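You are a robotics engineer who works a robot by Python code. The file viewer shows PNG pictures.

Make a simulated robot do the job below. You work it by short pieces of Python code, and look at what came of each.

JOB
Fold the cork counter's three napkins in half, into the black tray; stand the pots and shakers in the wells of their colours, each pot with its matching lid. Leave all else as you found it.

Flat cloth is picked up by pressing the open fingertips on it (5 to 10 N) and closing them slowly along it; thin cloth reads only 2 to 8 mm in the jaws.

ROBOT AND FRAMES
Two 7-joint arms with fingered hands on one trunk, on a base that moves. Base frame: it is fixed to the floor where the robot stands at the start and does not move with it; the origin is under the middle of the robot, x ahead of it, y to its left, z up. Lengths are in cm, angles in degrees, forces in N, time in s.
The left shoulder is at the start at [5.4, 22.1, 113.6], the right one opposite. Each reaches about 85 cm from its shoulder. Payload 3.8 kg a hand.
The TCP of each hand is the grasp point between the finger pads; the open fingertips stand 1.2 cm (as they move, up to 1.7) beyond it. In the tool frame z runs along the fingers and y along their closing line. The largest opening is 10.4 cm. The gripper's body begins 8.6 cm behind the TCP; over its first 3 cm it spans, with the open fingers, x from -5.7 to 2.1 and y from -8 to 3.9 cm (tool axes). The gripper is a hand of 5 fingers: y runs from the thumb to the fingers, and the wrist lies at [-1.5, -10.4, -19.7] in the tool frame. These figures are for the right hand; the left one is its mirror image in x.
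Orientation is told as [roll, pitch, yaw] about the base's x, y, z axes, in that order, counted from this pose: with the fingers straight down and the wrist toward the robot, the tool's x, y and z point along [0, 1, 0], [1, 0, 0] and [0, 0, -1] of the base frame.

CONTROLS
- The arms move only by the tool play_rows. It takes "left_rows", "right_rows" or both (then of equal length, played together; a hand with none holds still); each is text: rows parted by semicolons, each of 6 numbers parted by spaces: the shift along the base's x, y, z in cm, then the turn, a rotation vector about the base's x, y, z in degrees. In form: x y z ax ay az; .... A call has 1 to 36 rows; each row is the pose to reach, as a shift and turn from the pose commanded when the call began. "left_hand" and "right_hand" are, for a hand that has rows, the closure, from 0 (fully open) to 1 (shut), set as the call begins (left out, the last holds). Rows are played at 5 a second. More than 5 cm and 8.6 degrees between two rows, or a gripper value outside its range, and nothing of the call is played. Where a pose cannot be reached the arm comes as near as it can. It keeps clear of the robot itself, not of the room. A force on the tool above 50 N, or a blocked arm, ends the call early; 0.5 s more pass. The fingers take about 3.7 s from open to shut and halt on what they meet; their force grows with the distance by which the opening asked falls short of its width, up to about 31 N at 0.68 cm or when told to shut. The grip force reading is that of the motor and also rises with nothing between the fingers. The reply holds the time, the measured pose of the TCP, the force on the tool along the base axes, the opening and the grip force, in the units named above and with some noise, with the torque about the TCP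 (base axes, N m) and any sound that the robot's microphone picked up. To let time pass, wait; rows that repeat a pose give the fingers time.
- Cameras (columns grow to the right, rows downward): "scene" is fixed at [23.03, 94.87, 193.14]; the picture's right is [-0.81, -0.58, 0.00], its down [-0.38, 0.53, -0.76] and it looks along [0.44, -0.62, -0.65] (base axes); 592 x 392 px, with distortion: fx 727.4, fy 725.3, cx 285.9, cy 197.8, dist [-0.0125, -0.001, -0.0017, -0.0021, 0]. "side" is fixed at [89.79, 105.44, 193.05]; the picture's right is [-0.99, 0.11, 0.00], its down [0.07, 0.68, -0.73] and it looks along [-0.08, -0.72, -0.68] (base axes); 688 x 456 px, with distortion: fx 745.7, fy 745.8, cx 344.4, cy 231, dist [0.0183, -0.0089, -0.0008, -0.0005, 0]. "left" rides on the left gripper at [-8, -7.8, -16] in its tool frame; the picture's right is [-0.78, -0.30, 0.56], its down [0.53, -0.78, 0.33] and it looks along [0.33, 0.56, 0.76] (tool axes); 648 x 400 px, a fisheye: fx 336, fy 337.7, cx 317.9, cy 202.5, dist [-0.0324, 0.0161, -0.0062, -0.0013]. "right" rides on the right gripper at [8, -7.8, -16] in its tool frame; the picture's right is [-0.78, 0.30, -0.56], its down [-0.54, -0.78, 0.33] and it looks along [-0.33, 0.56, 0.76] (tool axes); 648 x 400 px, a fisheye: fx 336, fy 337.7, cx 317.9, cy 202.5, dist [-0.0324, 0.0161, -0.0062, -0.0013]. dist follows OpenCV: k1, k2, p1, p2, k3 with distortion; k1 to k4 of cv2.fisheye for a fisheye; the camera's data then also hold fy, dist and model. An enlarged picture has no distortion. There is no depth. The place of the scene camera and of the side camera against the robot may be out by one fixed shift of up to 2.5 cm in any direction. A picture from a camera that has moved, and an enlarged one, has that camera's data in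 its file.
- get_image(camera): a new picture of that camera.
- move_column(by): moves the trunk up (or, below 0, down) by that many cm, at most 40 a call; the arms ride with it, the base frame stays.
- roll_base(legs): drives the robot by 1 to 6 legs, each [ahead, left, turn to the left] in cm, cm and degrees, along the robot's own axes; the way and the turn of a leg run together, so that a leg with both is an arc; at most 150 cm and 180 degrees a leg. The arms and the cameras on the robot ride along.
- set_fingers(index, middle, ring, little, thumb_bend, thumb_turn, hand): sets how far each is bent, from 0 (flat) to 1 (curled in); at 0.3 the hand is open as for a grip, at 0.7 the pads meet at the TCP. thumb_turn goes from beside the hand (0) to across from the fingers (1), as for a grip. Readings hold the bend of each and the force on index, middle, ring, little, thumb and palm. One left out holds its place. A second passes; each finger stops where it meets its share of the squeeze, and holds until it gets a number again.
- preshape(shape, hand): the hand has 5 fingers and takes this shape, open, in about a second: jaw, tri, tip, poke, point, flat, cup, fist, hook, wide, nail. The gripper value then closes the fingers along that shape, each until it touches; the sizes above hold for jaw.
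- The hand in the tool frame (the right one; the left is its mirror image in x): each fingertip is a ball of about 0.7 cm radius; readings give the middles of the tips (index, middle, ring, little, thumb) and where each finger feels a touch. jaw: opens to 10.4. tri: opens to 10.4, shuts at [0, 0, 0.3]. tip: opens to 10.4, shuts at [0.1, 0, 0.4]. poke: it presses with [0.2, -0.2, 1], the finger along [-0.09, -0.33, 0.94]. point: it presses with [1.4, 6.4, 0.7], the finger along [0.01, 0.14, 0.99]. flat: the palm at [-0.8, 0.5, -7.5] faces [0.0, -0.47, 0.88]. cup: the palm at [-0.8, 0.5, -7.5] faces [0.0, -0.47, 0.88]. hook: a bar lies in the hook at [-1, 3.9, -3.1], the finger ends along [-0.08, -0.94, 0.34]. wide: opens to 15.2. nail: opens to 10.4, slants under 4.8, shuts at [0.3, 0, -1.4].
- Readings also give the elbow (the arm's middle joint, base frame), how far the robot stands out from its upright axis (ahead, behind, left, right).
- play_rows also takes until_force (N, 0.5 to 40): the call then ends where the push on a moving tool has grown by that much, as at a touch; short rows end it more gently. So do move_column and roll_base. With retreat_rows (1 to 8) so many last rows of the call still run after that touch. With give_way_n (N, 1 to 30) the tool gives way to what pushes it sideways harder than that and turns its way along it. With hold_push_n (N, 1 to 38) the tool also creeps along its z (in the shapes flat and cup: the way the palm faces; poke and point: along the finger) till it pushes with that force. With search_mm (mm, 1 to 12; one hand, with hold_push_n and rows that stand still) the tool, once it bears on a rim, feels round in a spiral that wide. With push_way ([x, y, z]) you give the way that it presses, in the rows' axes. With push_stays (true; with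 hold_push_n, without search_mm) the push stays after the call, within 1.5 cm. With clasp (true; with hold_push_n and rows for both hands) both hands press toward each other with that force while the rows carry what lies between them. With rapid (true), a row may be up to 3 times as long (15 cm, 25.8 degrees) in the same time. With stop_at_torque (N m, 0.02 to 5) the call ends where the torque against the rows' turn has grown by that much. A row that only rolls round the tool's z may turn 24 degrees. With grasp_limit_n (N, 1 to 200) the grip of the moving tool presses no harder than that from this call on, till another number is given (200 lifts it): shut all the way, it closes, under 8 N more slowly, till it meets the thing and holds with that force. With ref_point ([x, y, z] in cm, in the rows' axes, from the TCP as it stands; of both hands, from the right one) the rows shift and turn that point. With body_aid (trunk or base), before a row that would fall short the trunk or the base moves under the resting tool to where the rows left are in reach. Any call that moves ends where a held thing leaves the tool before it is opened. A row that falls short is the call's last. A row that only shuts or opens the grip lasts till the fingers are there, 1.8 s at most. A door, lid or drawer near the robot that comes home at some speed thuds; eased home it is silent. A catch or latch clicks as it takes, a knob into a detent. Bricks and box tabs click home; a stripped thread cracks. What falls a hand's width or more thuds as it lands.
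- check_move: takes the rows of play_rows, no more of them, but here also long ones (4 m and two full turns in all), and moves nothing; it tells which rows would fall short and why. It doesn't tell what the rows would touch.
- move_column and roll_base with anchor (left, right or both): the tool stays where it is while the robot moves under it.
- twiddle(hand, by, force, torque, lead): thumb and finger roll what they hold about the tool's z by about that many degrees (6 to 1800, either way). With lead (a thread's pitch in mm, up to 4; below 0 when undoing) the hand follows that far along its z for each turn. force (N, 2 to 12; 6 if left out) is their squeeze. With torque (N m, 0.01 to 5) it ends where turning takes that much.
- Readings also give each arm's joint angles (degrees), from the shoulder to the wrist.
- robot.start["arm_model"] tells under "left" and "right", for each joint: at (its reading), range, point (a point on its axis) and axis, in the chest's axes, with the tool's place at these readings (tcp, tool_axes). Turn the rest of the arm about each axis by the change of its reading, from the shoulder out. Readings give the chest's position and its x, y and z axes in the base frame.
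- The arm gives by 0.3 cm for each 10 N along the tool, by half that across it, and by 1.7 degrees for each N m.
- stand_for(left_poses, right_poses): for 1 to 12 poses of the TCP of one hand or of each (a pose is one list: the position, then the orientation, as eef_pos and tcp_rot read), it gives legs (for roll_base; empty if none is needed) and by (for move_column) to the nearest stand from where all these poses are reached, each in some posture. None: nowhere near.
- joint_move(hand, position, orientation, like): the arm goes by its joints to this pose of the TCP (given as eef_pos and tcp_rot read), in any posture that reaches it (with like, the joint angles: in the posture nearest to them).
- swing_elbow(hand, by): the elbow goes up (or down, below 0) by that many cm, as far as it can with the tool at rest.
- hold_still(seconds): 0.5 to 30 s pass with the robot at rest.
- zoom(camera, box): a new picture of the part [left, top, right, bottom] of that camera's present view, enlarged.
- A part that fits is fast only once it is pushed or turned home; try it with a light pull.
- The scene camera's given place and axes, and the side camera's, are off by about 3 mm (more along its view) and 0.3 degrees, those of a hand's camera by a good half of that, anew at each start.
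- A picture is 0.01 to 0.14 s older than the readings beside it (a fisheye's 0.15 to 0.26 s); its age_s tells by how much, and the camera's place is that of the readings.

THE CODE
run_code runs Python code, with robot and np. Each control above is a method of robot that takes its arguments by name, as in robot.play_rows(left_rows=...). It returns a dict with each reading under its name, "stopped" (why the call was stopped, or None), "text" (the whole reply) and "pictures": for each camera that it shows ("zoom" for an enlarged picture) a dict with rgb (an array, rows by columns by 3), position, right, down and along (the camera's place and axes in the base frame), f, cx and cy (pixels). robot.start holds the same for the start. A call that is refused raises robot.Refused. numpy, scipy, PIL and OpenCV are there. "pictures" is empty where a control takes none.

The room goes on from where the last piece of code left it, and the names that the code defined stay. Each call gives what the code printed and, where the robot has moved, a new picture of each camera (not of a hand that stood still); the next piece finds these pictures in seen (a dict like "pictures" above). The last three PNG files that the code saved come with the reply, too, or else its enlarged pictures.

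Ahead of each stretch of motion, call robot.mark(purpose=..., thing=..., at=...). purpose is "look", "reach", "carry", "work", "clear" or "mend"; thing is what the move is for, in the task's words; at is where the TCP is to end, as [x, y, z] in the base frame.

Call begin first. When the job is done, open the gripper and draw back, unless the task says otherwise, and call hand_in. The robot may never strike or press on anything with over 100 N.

Request:
begin()

```text
The code runs in /workdir/runs/start0.
t: 0.0
left_eef_pos: [49.14, 29.19, 117.48]
left_tcp_rot: [-0.4, 0.0, -0.1]
left_force: [0.0, 0.0, 0.0]
left_moment: [0.0, 0.0, 0.0]
left_opening: 10.38
left_grasp_force: 0.1
left_shape: jaw
left_bend: [0.3, 0.3, 0.3, 0.3, 0.3, 0.97]
left_finger forces: [0.1, 0.0, 0.1, 0.1, 0.0, 0.1]
left_fingertips: [[-0.55, 5.75, 0.38], [1.07, 5.91, 0.35], [2.8, 5.94, -0.01], [4.28, 5.72, -1.92], [0.02, -5.86, 0.21]]
left_joint angles: [110.8, 67.4, -62.5, 106.9, 82.5, -96.5, 37.0]
left_elbow: [18.5, 48.11, 117.68]
right_eef_pos: [49.58, -7.93, 124.34]
right_tcp_rot: [-0.1, 0.2, 0.4]
right_force: [0.0, 0.0, 0.0]
right_moment: [0.0, 0.0, 0.0]
right_opening: 10.38
right_grasp_force: 0.0
right_shape: jaw
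right_bend: [0.3, 0.3, 0.3, 0.3, 0.3, 0.97]
right_finger forces: [0.0, 0.0, 0.0, 0.1, 0.0, 0.0]
right_fingertips: [[0.54, 5.9, 0.25], [-1.11, 5.84, 0.35], [-2.84, 5.95, -0.04], [-4.29, 5.69, -1.92], [-0.01, -5.92, 0.17]]
right_joint angles: [135.5, 33.6, -83.1, 92.3, -89.7, 96.7, -121.6]
right_elbow: [25.99, -35.8, 129.4]
trunk travel left (down, up): [-21.5, 24.2]
robot x, y, heading: [0.02, 0.01, 0.0]
stands out: [57.0, 38.0, 55.0, 43.0]
chest position: [1.47, 0.01, 114.17]
chest axes: [[0.9881, 0.0, -0.1536], [0.0, 1.0, -0.0001], [0.1536, 0.0001, 0.9881]]
at 0 s; pictures: scene, right, left, side
```

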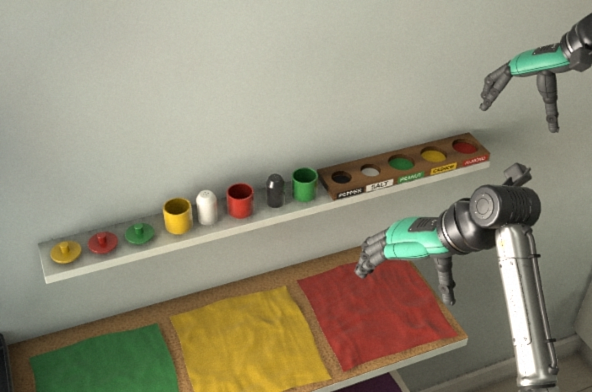

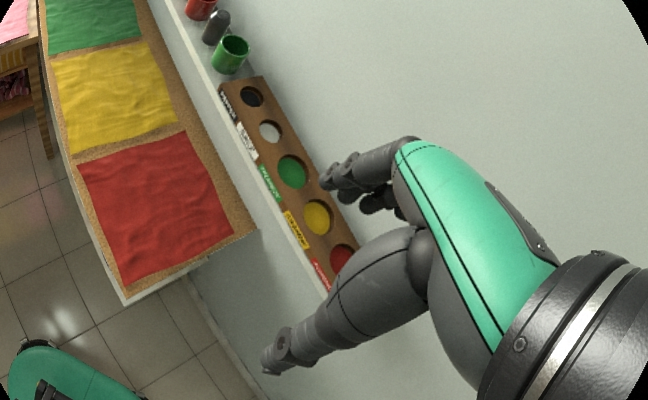

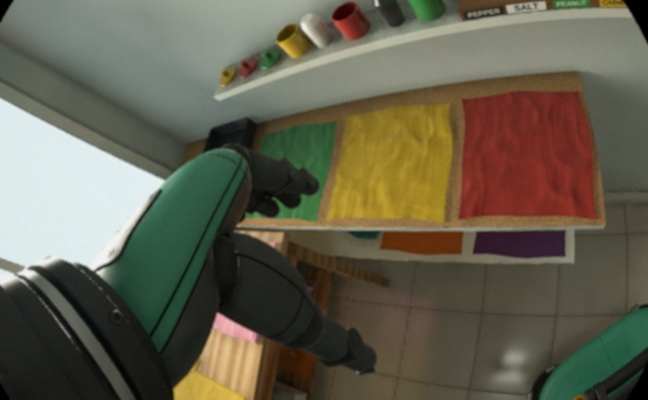

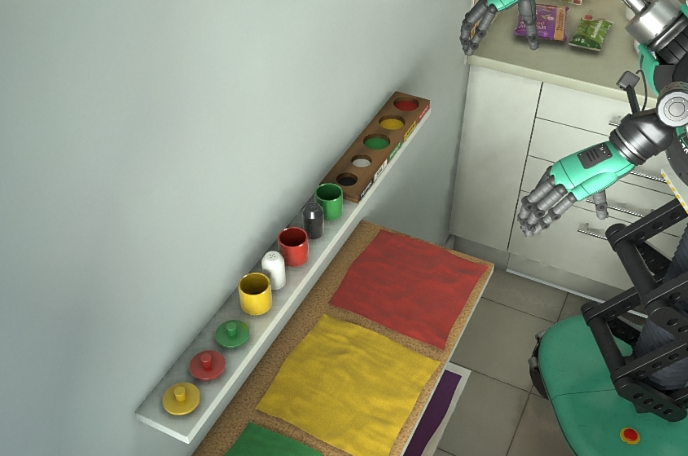

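```python
import numpy as np, cv2
from PIL import Image
print(robot.start.keys())
for k,v in robot.start['pictures'].items():
    print(k, {a:(b if a!='rgb' else b.shape) for a,b in v.items()})
print(robot.start['arm_model'])
def save(p,name,s=1):
    im=Image.fromarray(np.asarray(p['rgb']).astype(np.uint8))
    if s!=1: im=im.resize((int(im.width*s),int(im.height*s)),Image.LANCZOS)
    im.save(name)
z=robot.zoom(camera='scene',box=[30,150,330,300]); save(z['pictures']['zoom'],'a.png'); print({a:(b if a!='rgb' else b.shape) for a,b in z['pictures']['zoom'].items()})
z=robot.zoom(camera='scene',box=[280,110,510,230]); save(z['pictures']['zoom'],'b.png')
z=robot.zoom(camera='side',box=[120,220,380,450]); save(z['pictures']['zoom'],'c.png')
```

```text
dict_keys(['stopped', 'text', 't', 'left_eef_pos', 'left_tcp_rot', 'left_force', 'left_moment', 'left_opening', 'left_grasp_force', 'left_shape', 'left_bend', 'left_finger forces', 'left_fingertips', 'left_joint angles', 'left_elbow', 'right_eef_pos', 'right_tcp_rot', 'right_force', 'right_moment', 'right_opening', 'right_grasp_force', 'right_shape', 'right_bend', 'right_finger forces', 'right_fingertips', 'right_joint angles', 'right_elbow', 'trunk travel left (down, up)', 'robot x, y, heading', 'stands out', 'chest position', 'chest axes', 'pictures', 'arm_model'])
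scene {'position': array([ 23.03,  94.87, 193.14]), 'right': array([-0.8116, -0.5842,  0.    ]), 'down': array([-0.379 ,  0.5266, -0.7609]), 'along': array([ 0.4445, -0.6176, -0.6488]), 'f': 727.4, 'cx': 285.9, 'cy': 197.8, 'fy': 725.3, 'dist': array([-0.0125, -0.001 , -0.0017, -0.0021,  0.    ]), 'model': 'radial', 'age_s': 0.027, 'rgb': (392, 592, 3)}
right {'position': array([4.1760e+01, 1.4000e-01, 1.4044e+02]), 'right': array([ 0.303 , -0.7731,  0.5573]), 'down': array([-0.7739, -0.5408, -0.3294]), 'along': array([ 0.5561, -0.3315, -0.7621]), 'f': 336.0, 'cx': 317.9, 'cy': 202.5, 'fy': 337.7, 'dist': array([-0.0324,  0.0161, -0.0062, -0.0013]), 'model': 'fisheye', 'age_s': 0.222, 'rgb': (400, 648, 3)}
left {'position': array([ 41.39,  21.14, 133.67]), 'right': array([-0.2977, -0.7793, -0.5514]), 'down': array([-0.7755,  0.5342, -0.3364]), 'along': array([ 0.5567,  0.3274, -0.7635]), 'f': 336.0, 'cx': 317.9, 'cy': 202.5, 'fy': 337.7, 'dist': array([-0.0324,  0.0161, -0.0062, -0.0013]), 'model': 'fisheye', 'age_s': 0.188, 'rgb': (400, 648, 3)}
side {'position': array([ 89.79, 105.44, 193.05]), 'right': array([-0.9942,  0.1077,  0.    ]), 'down': array([ 0.0737,  0.6805, -0.729 ]), 'along': array([-0.0785, -0.7248, -0.6845]), 'f': 745.7, 'cx': 344.4, 'cy': 231.0, 'fy': 745.8, 'dist': array([ 0.0183, -0.0089, -0.0008, -0.0005,  0.    ]), 'model': 'radial', 'age_s': 0.056, 'rgb': (456, 688, 3)}
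{'left': {'at': [110.81, 67.35, -62.5, 106.93, 82.5, -96.47, 37.02], 'range': [[-66.0, 170.0], [-23.0, 147.0], [-147.0, 147.0], [2.0, 144.0], [-164.0, 164.0], [-115.0, 115.0], [-172.0, 172.0]], 'point': [[3.97, 15.2, 0.02], [3.97, 22.1, 0.02], [7.12, 30.19, 1.22], [16.25, 48.04, 6.16], [22.73, 44.11, 14.01], [33.21, 30.83, 28.53], [37.16, 30.79, 24.7]], 'axis': [[0.0, -1.0, -0.0001], [-0.3554, -0.0001, 0.9347], [-0.3599, -0.9229, -0.1369], [0.7136, -0.1778, -0.6776], [-0.4702, 0.5955, -0.6514], [-0.4217, -0.7999, -0.427], [-0.7174, 0.0064, 0.6966]], 'slides': [False, False, False, False, False, False, False], 'tcp': [46.56, 29.18, 10.66], 'tool_axes': [[0.0028, 1.0, -0.0063], [0.9881, -0.0018, 0.1537], [0.1537, -0.0067, -0.9881]]}, 'right': {'at': [135.53, 33.56, -83.07, 92.34, -89.72, 96.69, -121.61], 'range': [[-66.0, 170.0], [-23.0, 147.0], [-147.0, 147.0], [2.0, 144.0], [-164.0, 164.0], [-115.0, 115.0], [-172.0, 172.0]], 'point': [[3.97, -15.22, 0.02], [3.97, -22.12, 0.02], [9.08, -26.96, 5.23], [21.89, -35.81, 18.8], [26.53, -28.44, 25.35], [32.64, -9.5, 35.43], [36.58, -9.48, 31.58]], 'axis': [[0.0, -1.0, -0.0001], [0.7138, 0.0001, -0.7003], [0.5836, -0.5528, 0.5948], [-0.7553, -0.1006, 0.6476], [0.2741, 0.8491, 0.4516], [-0.5989, 0.5181, -0.6106], [0.7154, 0.0035, -0.6987]], 'slides': [False, False, False, False, False, False, False], 'tcp': [45.93, -7.95, 17.5], 'tool_axes': [[-0.0074, 1.0, -0.0025], [0.9885, 0.0077, 0.1508], [0.1508, -0.0014, -0.9886]]}}
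{'position': array([ 23.03,  94.87, 193.14]), 'right': array([-0.8116, -0.5842,  0.    ]), 'down': array([-0.379 ,  0.5266, -0.7609]), 'along': array([ 0.4445, -0.6176, -0.6488]), 'f': 1435.0, 'cx': 504.7, 'cy': 142.0, 'age_s': 0.027, 'rgb': (393, 592, 3)}
at 0 s; pictures: a.png, b.png, c.png
```

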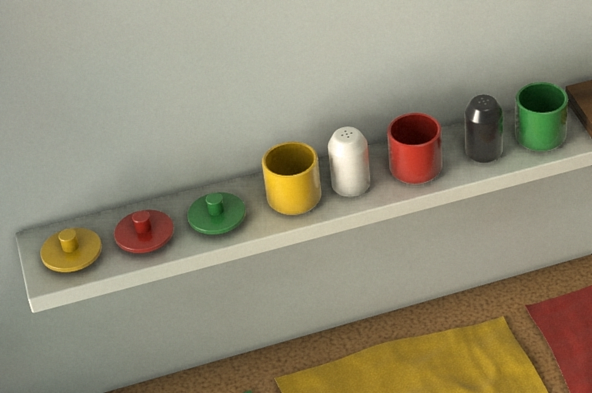

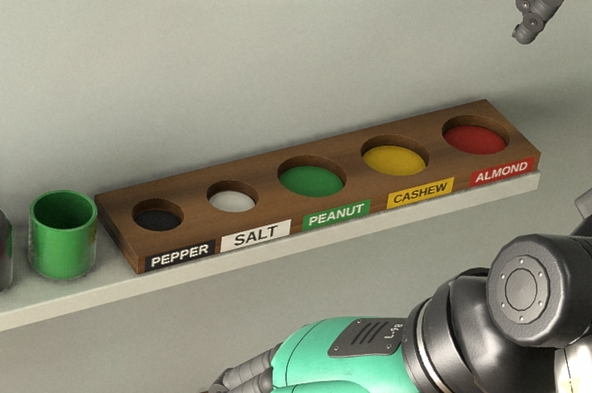

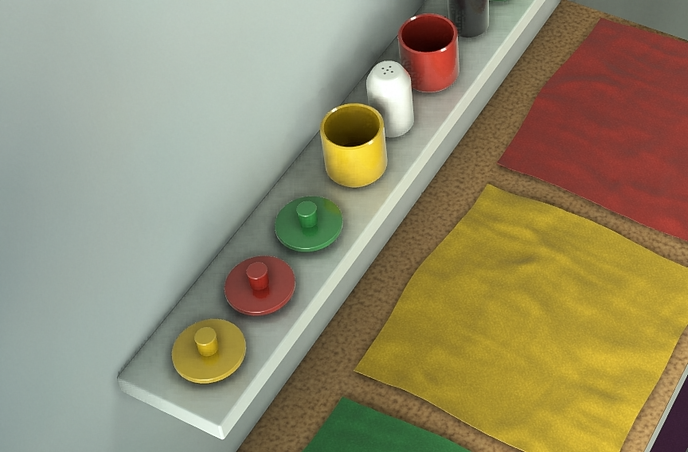

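```python
from scipy.optimize import least_squares
from scipy.spatial.transform import Rotation as Rot
def camR(p): 
    M=np.array([p['right'],p['down'],p['along']],float)
    u,s,vt=np.linalg.svd(M); return u@vt
def Kd(p):
    return np.array([[p['f'],0,p['cx']],[0,p.get('fy',p['f']),p['cy']],[0,0,1.]])
def ray(p,uv):
    uv=np.array(uv,float).reshape(-1,1,2)
    m=p.get('model')
    if m=='fisheye': n=cv2.fisheye.undistortPoints(uv,Kd(p),np.array(p['dist'],float))
    elif m=='radial': n=cv2.undistortPoints(uv,Kd(p),np.array(p['dist'],float))
    else: n=cv2.undistortPoints(uv,Kd(p),None)
    n=n.reshape(-1,2); d=np.c_[n,np.ones(len(n))]@camR(p)
    d/=np.linalg.norm(d,axis=1)[:,None]
    return d[0] if len(d)==1 else d
def proj(p,X):
    X=np.array(X,float).reshape(-1,3); c=(X-np.array(p['position']))@camR(p).T
    m=p.get('model')
    if m=='fisheye':
        r=np.hypot(c[:,0],c[:,1]); th=np.arctan2(r,c[:,2]); k=p['dist']
        td=th*(1+k[0]*th**2+k[1]*th**4+k[2]*th**6+k[3]*th**8)
        s=td/np.maximum(r,1e-9)
        uv=np.c_[p['f']*c[:,0]*s+p['cx'],p['fy']*c[:,1]*s+p['cy']]
    else:
        uv=cv2.projectPoints(c,np.zeros(3),np.zeros(3),Kd(p),np.array(p['dist'],float) if m=='radial' else None)[0].reshape(-1,2)
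    return uv[0] if len(uv)==1 else uv
def onz(p,uv,z):
    d=ray(p,uv); o=np.array(p['position'])
    return o+d*((z-o[2])/d[...,2])[...,None] if d.ndim>1 else o+d*(z-o[2])/d[2]
def tri(*obs):
    A=np.zeros((3,3));b=np.zeros(3)
    for p,uv in obs:
        d=ray(p,uv);M=np.eye(3)-np.outer(d,d);A+=M;b+=M@np.array(p['position'])
    X=np.linalg.solve(A,b)
    return X,[round(float(np.linalg.norm(np.cross(ray(p,uv),X-np.array(p['position'])))),2) for p,uv in obs]
np.set_printoptions(precision=2,suppress=True)
S0=robot.start['pictures']
def zm(cam,box,name=None,s=1):
    p=robot.zoom(camera=cam,box=list(box))['pictures']['zoom']
    if name: save(p,name,s)
    return p
zs1=zm('side',[300,80,450,230],'a.png')
zl1=zm('left',[170,60,420,260],'b.png')
zr1=zm('right',[170,0,400,300],'c.png')
```

```text
at 0 s; pictures: a.png, b.png, c.png
```

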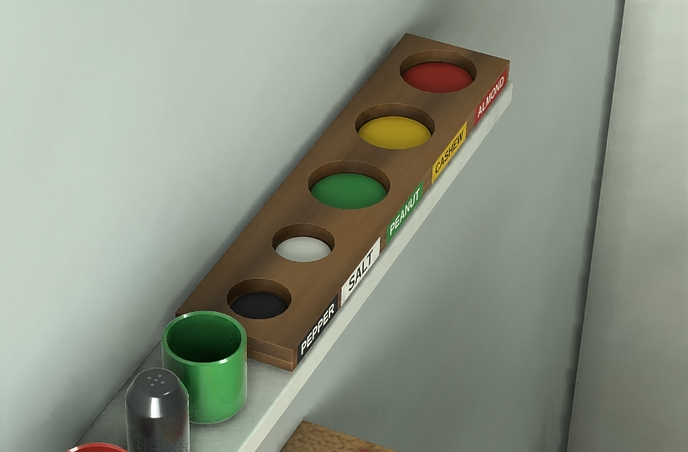

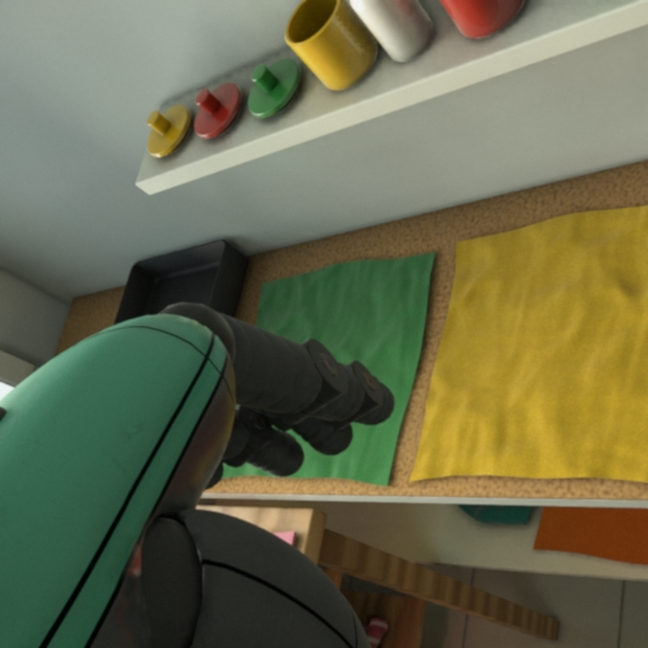

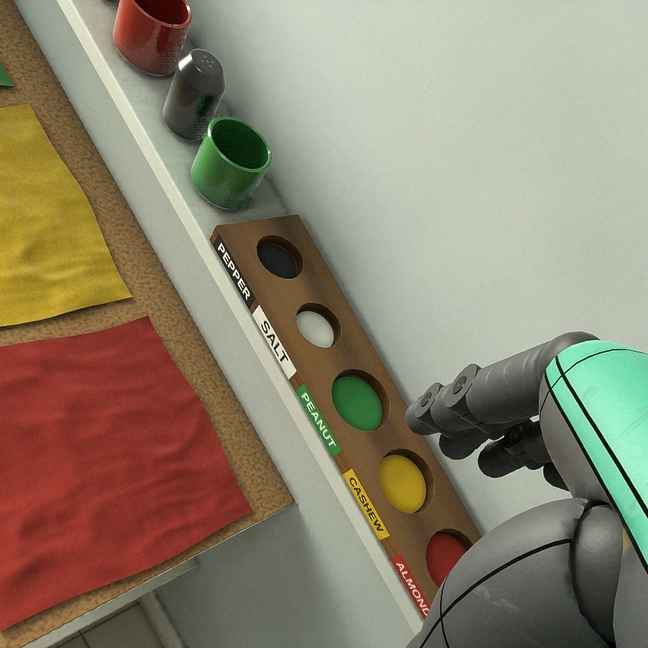

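```python
sc,sd,L0,R0=S0['scene'],S0['side'],S0['left'],S0['right']
pts={
'ylidknob':[(sc,(64.5,244)),(sd,(181,391)),(L0,(225,73))],
'rlidknob':[(sc,(101,236)),(sd,(206.5,357)),(L0,(245,63))],
'glidknob':[(sc,(138,227)),(sd,(231.5,325.5)),(L0,(267,53))],
'shelfFL':[(sc,(45.5,277)),(sd,(187,436)),(L0,(215,96))],
'salt':[(sc,(206,193.5)),(sd,(273,255.5))],
'pepper':[(sc,(275.5,177.5)),(sd,(313,205.5)),(R0,(224,13))],
'gpot':[(sc,(305,175)),(sd,(329.5,191.5)),(R0,(235,46))],
'redFR':[(sc,(451,337)),(sd,(488,267)),(L0,(596,217)),(R0,(127,287))],
'redBL':[(sc,(297,279)),(sd,(329,303)),(L0,(462,99)),(R0,(186,131))],
'redFL':[(sc,(343,371)),(sd,(445,349)),(L0,(459,217)),(R0,(77,165))],
'redBR':[(sd,(380,229)),(L0,(579,92)),(R0,(234,233))],
'yBR':[(sc,(286,286)),(sd,(324,314)),(L0,(449,104)),(R0,(178,121))],
'yBL':[(sc,(170,316)),(sd,(257,409)),(L0,(345,115)),(R0,(149,42))],
'gBR':[(sc,(159,323)),(sd,(250,423)),(L0,(335,122))],
'counterFR':[(sc,(467,338)),(sd,(493,264)),(L0,(606,220)),(R0,(124,298))],
'counterBR':[(sd,(363,219)),(L0,(581,72)),(R0,(258,230))],
}
for k,v in pts.items(): print(k,*tri(*v), tri(*v[:2])[0])
```

```text
ylidknob [106.23  43.21 104.6 ] [1.18, 0.98, 1.35] [105.5   44.39 107.22]
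rlidknob [102.85  37.81 104.61] [1.12, 1.1, 1.21] [102.18  39.11 107.11]
glidknob [ 99.18  32.46 104.83] [1.02, 1.09, 1.17] [ 98.66  33.71 107.09]
shelfFL [105.46  48.85 102.12] [0.97, 0.91, 0.96] [104.83  49.77 104.27]
salt [ 91.95  23.06 110.61] [0.4, 0.4] [ 91.95  23.06 110.61]
pepper [ 84.56  11.77 109.64] [0.53, 1.04, 1.25] [ 84.85  11.98 110.48]
gpot [ 81.35   6.79 108.31] [0.65, 0.98, 1.37] [ 81.66   7.16 109.31]
redFR [48.53  1.6  80.5 ] [1.48, 0.84, 0.4, 0.57] [49.13  3.89 82.96]
redBL [81.94  7.67 80.34] [0.89, 0.79, 0.66, 0.74] [82.27  8.41 81.82]
redFL [61.61 21.47 80.67] [0.9, 0.55, 0.32, 0.54] [61.92 22.47 82.12]
redBR [ 68.22 -12.26  80.41] [1.28, 0.71, 0.68] [ 68.53 -13.36  79.54]
yBR [82.99 10.39 80.08] [0.73, 0.99, 0.71, 0.78] [83.44 10.64 81.06]
yBL [97.08 30.34 79.85] [0.94, 0.62, 0.35, 0.77] [96.91 31.34 81.85]
gBR [98.24 32.89 79.53] [0.56, 0.68, 0.88] [98.25 33.26 80.67]
counterFR [46.67  0.65 80.63] [0.64, 0.7, 0.23, 0.63] [46.96  0.6  80.55]
counterBR [ 71.61 -16.53  79.97] [1.09, 0.76, 0.6] [ 71.87 -17.77  78.98]
at 0 s; pictures: none, as the robot has not moved
```

```python
Z={}
def zk(key,cam,box,name=None,s=1):
    Z[key]=zm(cam,box,name,s); return Z[key]
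zk('sc_rackL','scene',[310,140,430,220],'a.png',2)
zk('sc_rackR','scene',[385,118,505,198],'b.png',2)
zk('sd_rack','side',[310,85,440,210],'c.png',2)
for k in Z: print(k,Z[k]['f'],Z[k]['rgb'].shape)
```

```text
sc_rackL 3553.3 (393, 592, 3)
sc_rackR 3549.5 (393, 592, 3)
sd_rack 2702.5 (452, 688, 3)
at 0 s; pictures: a.png, b.png, c.png
```

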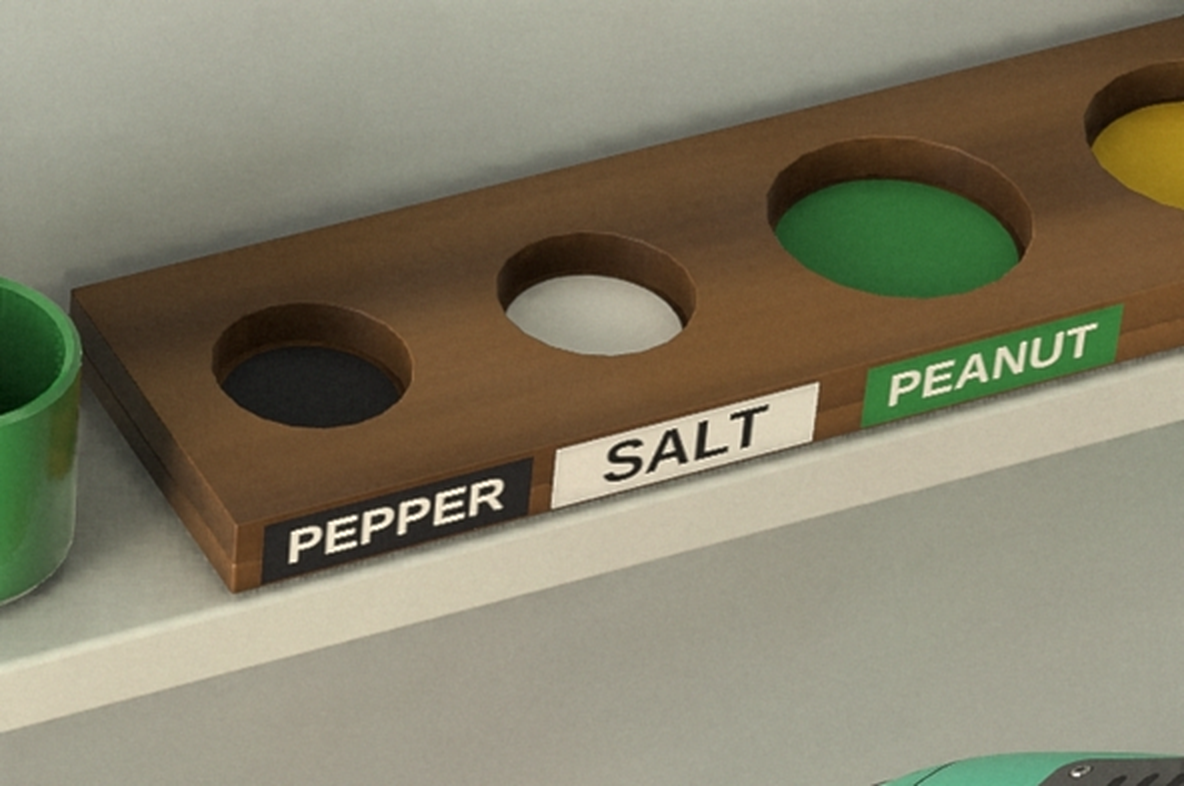

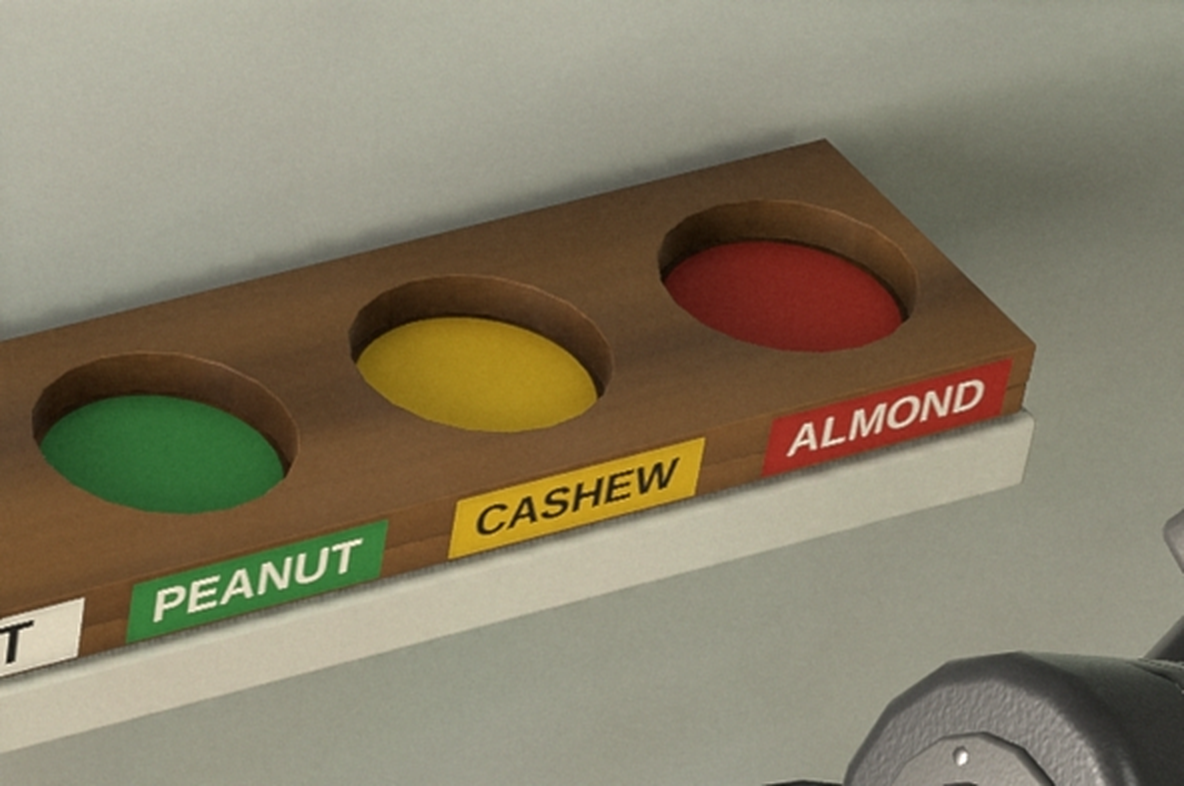

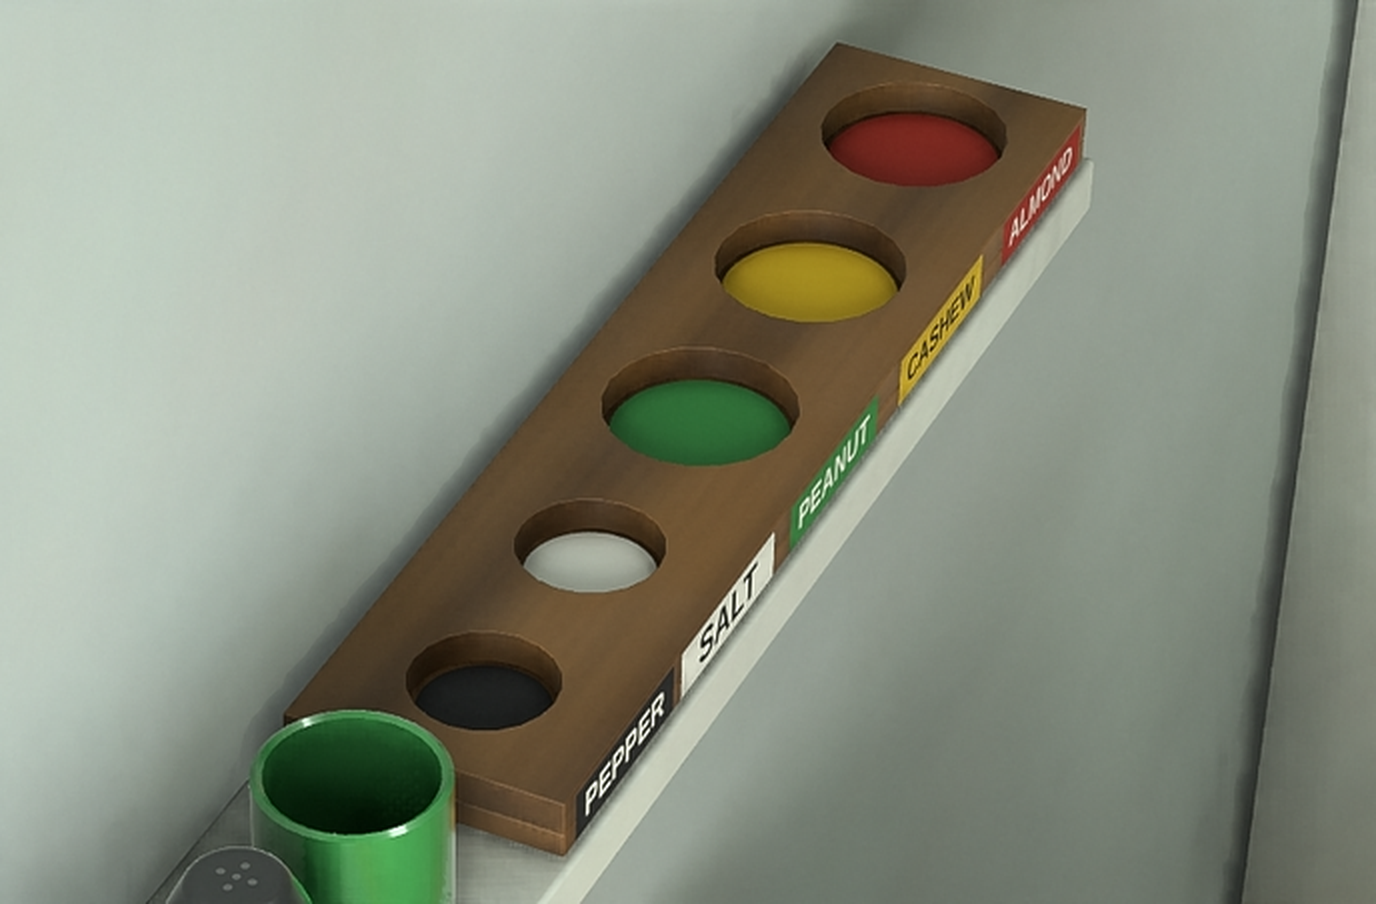

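```python
zk('sc_potR','scene',[215,150,335,230],'a.png',2)
zk('sc_potL','scene',[145,175,265,255],'b.png',2)
zk('sc_lid','scene',[35,210,155,290],'c.png',2)
```

```text
at 0 s; pictures: a.png, b.png, c.png
```

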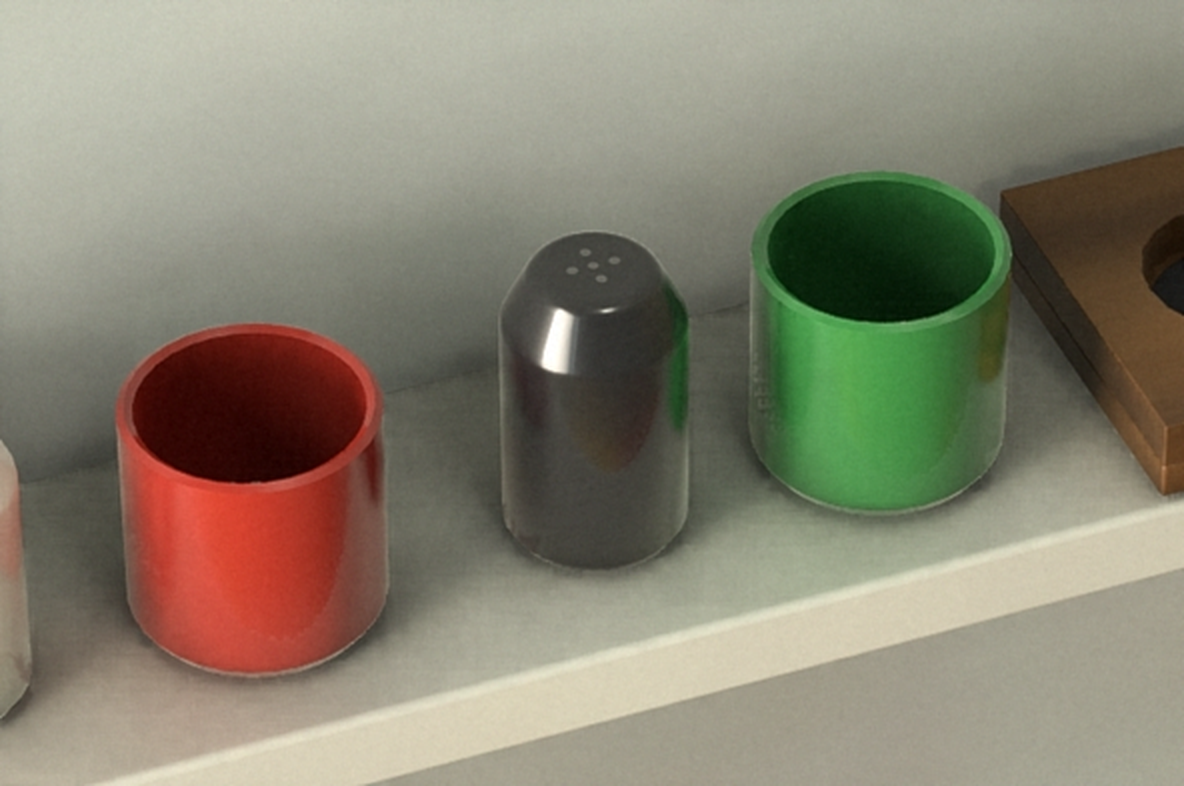

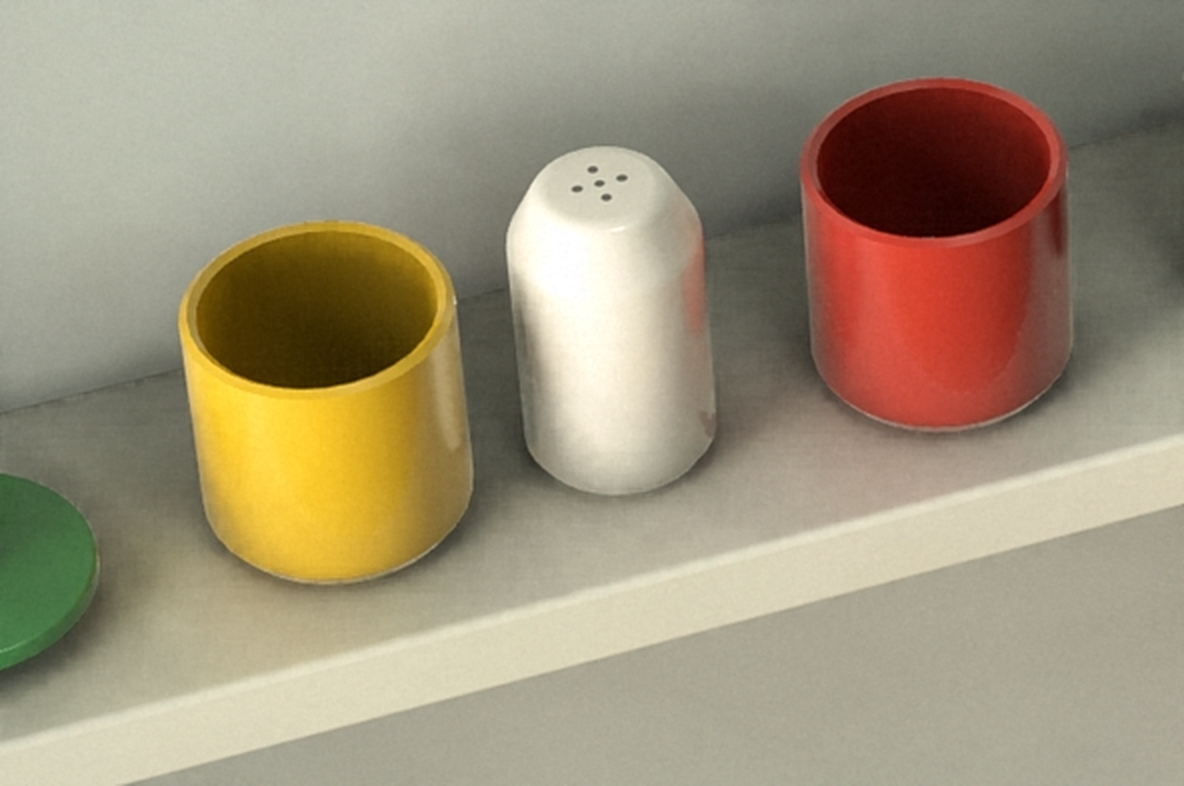

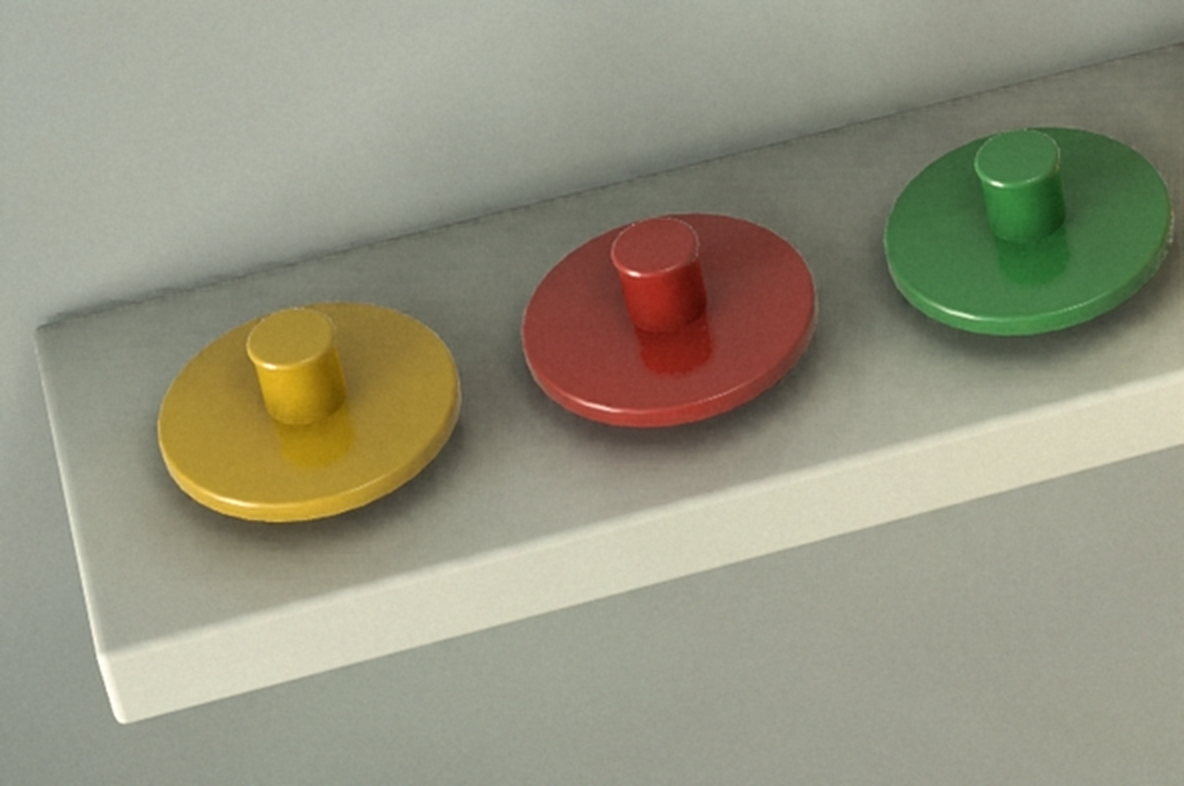

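```python
zk('sd_potR','side',[250,175,370,275],'a.png',2)
zk('sd_potL','side',[205,240,335,350],'b.png',2)
zk('sd_lid','side',[125,335,265,450],'c.png',2)
```

```text
at 0 s; pictures: a.png, b.png, c.png
```

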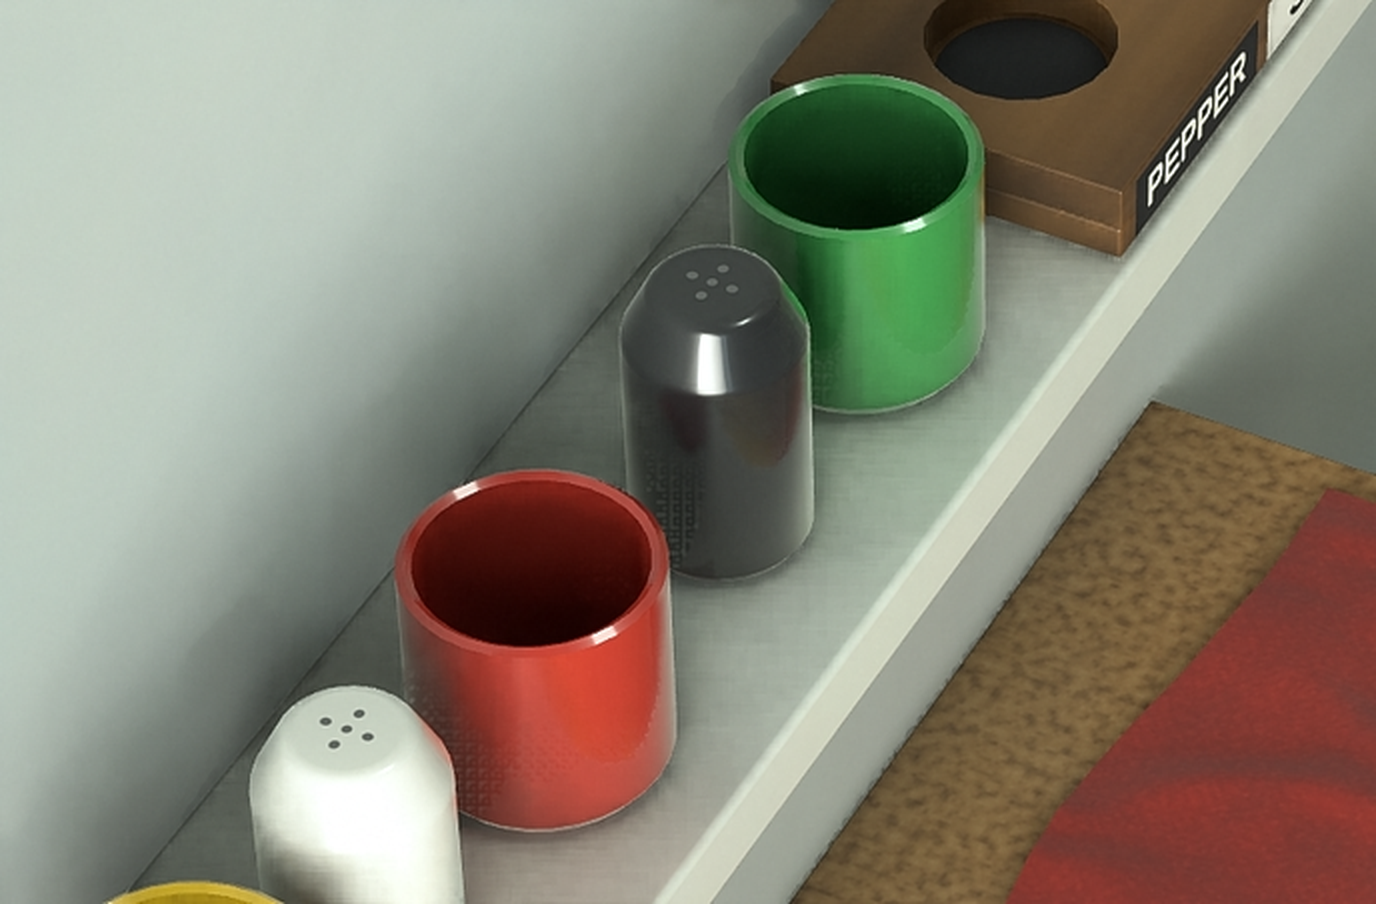

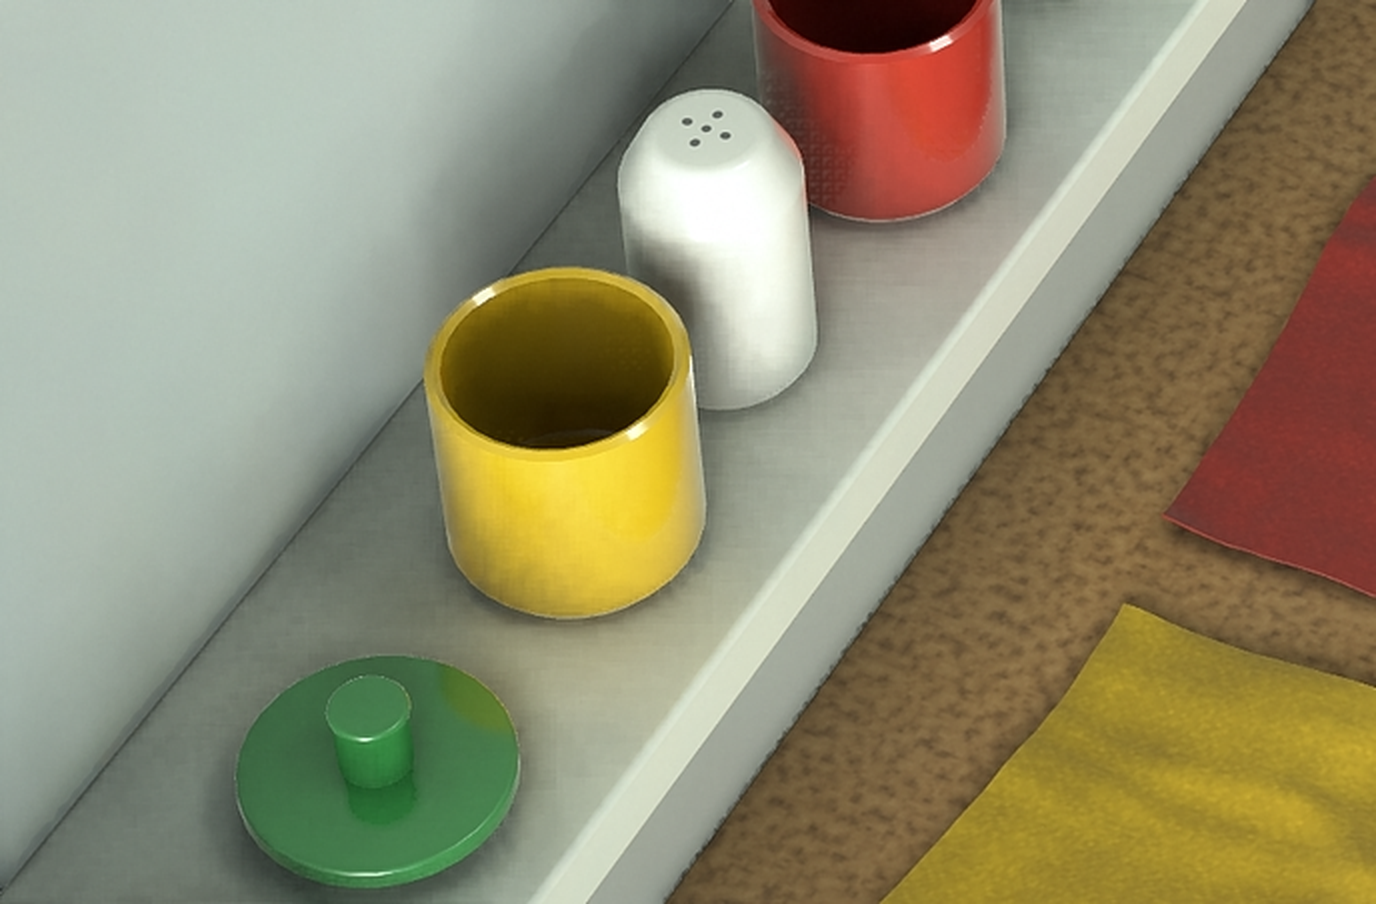

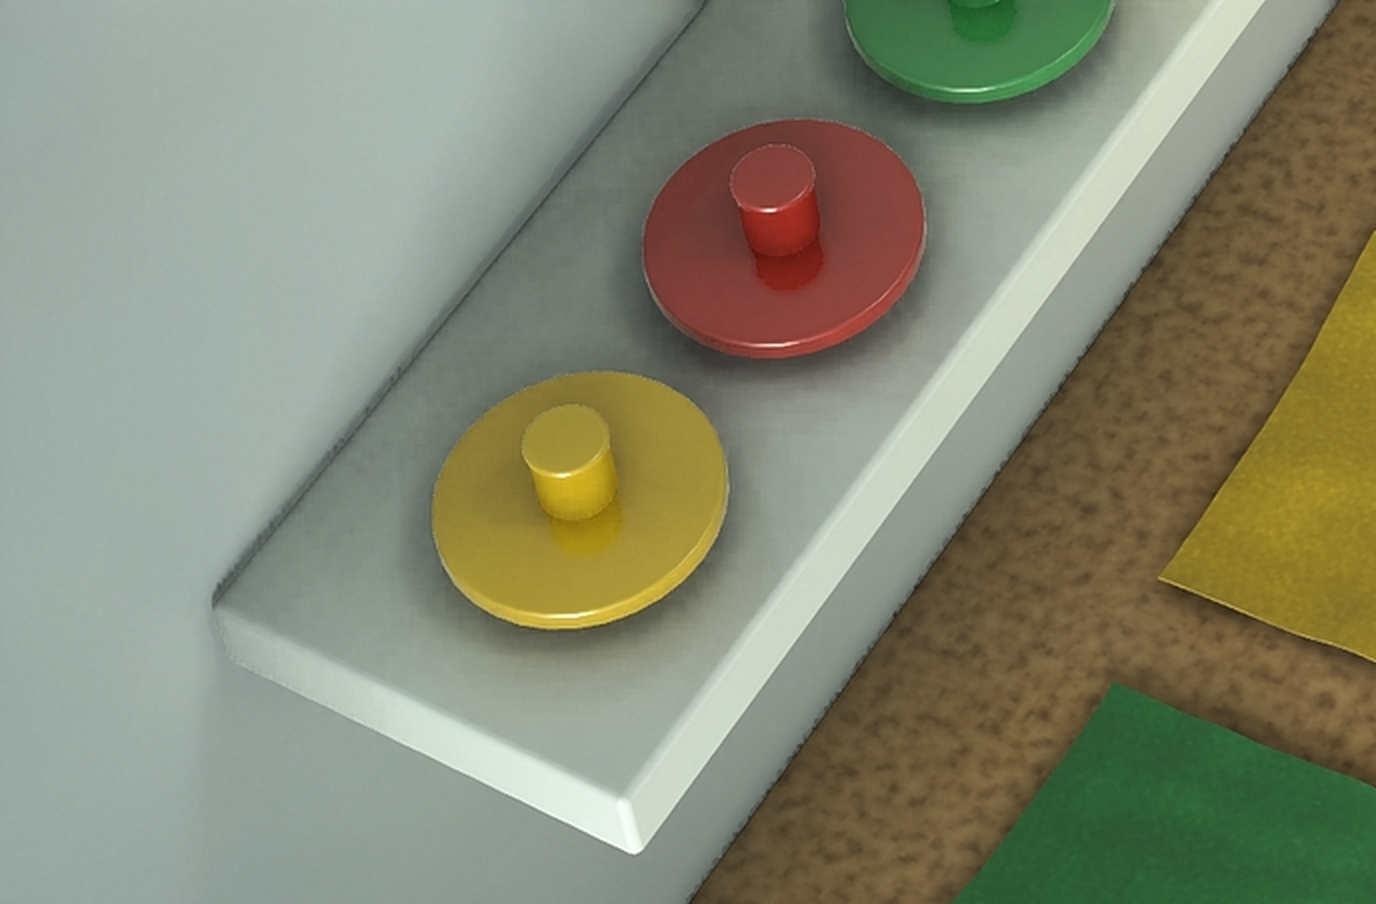

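```python
zk('R_pot','right',[170,0,290,120],'a.png',1.5)
zk('R_rack','right',[210,70,330,200],'b.png',1.5)
zk('R_rack2','right',[250,165,370,300],'c.png',1.5)
```

```text
at 0 s; pictures: a.png, b.png, c.png
```

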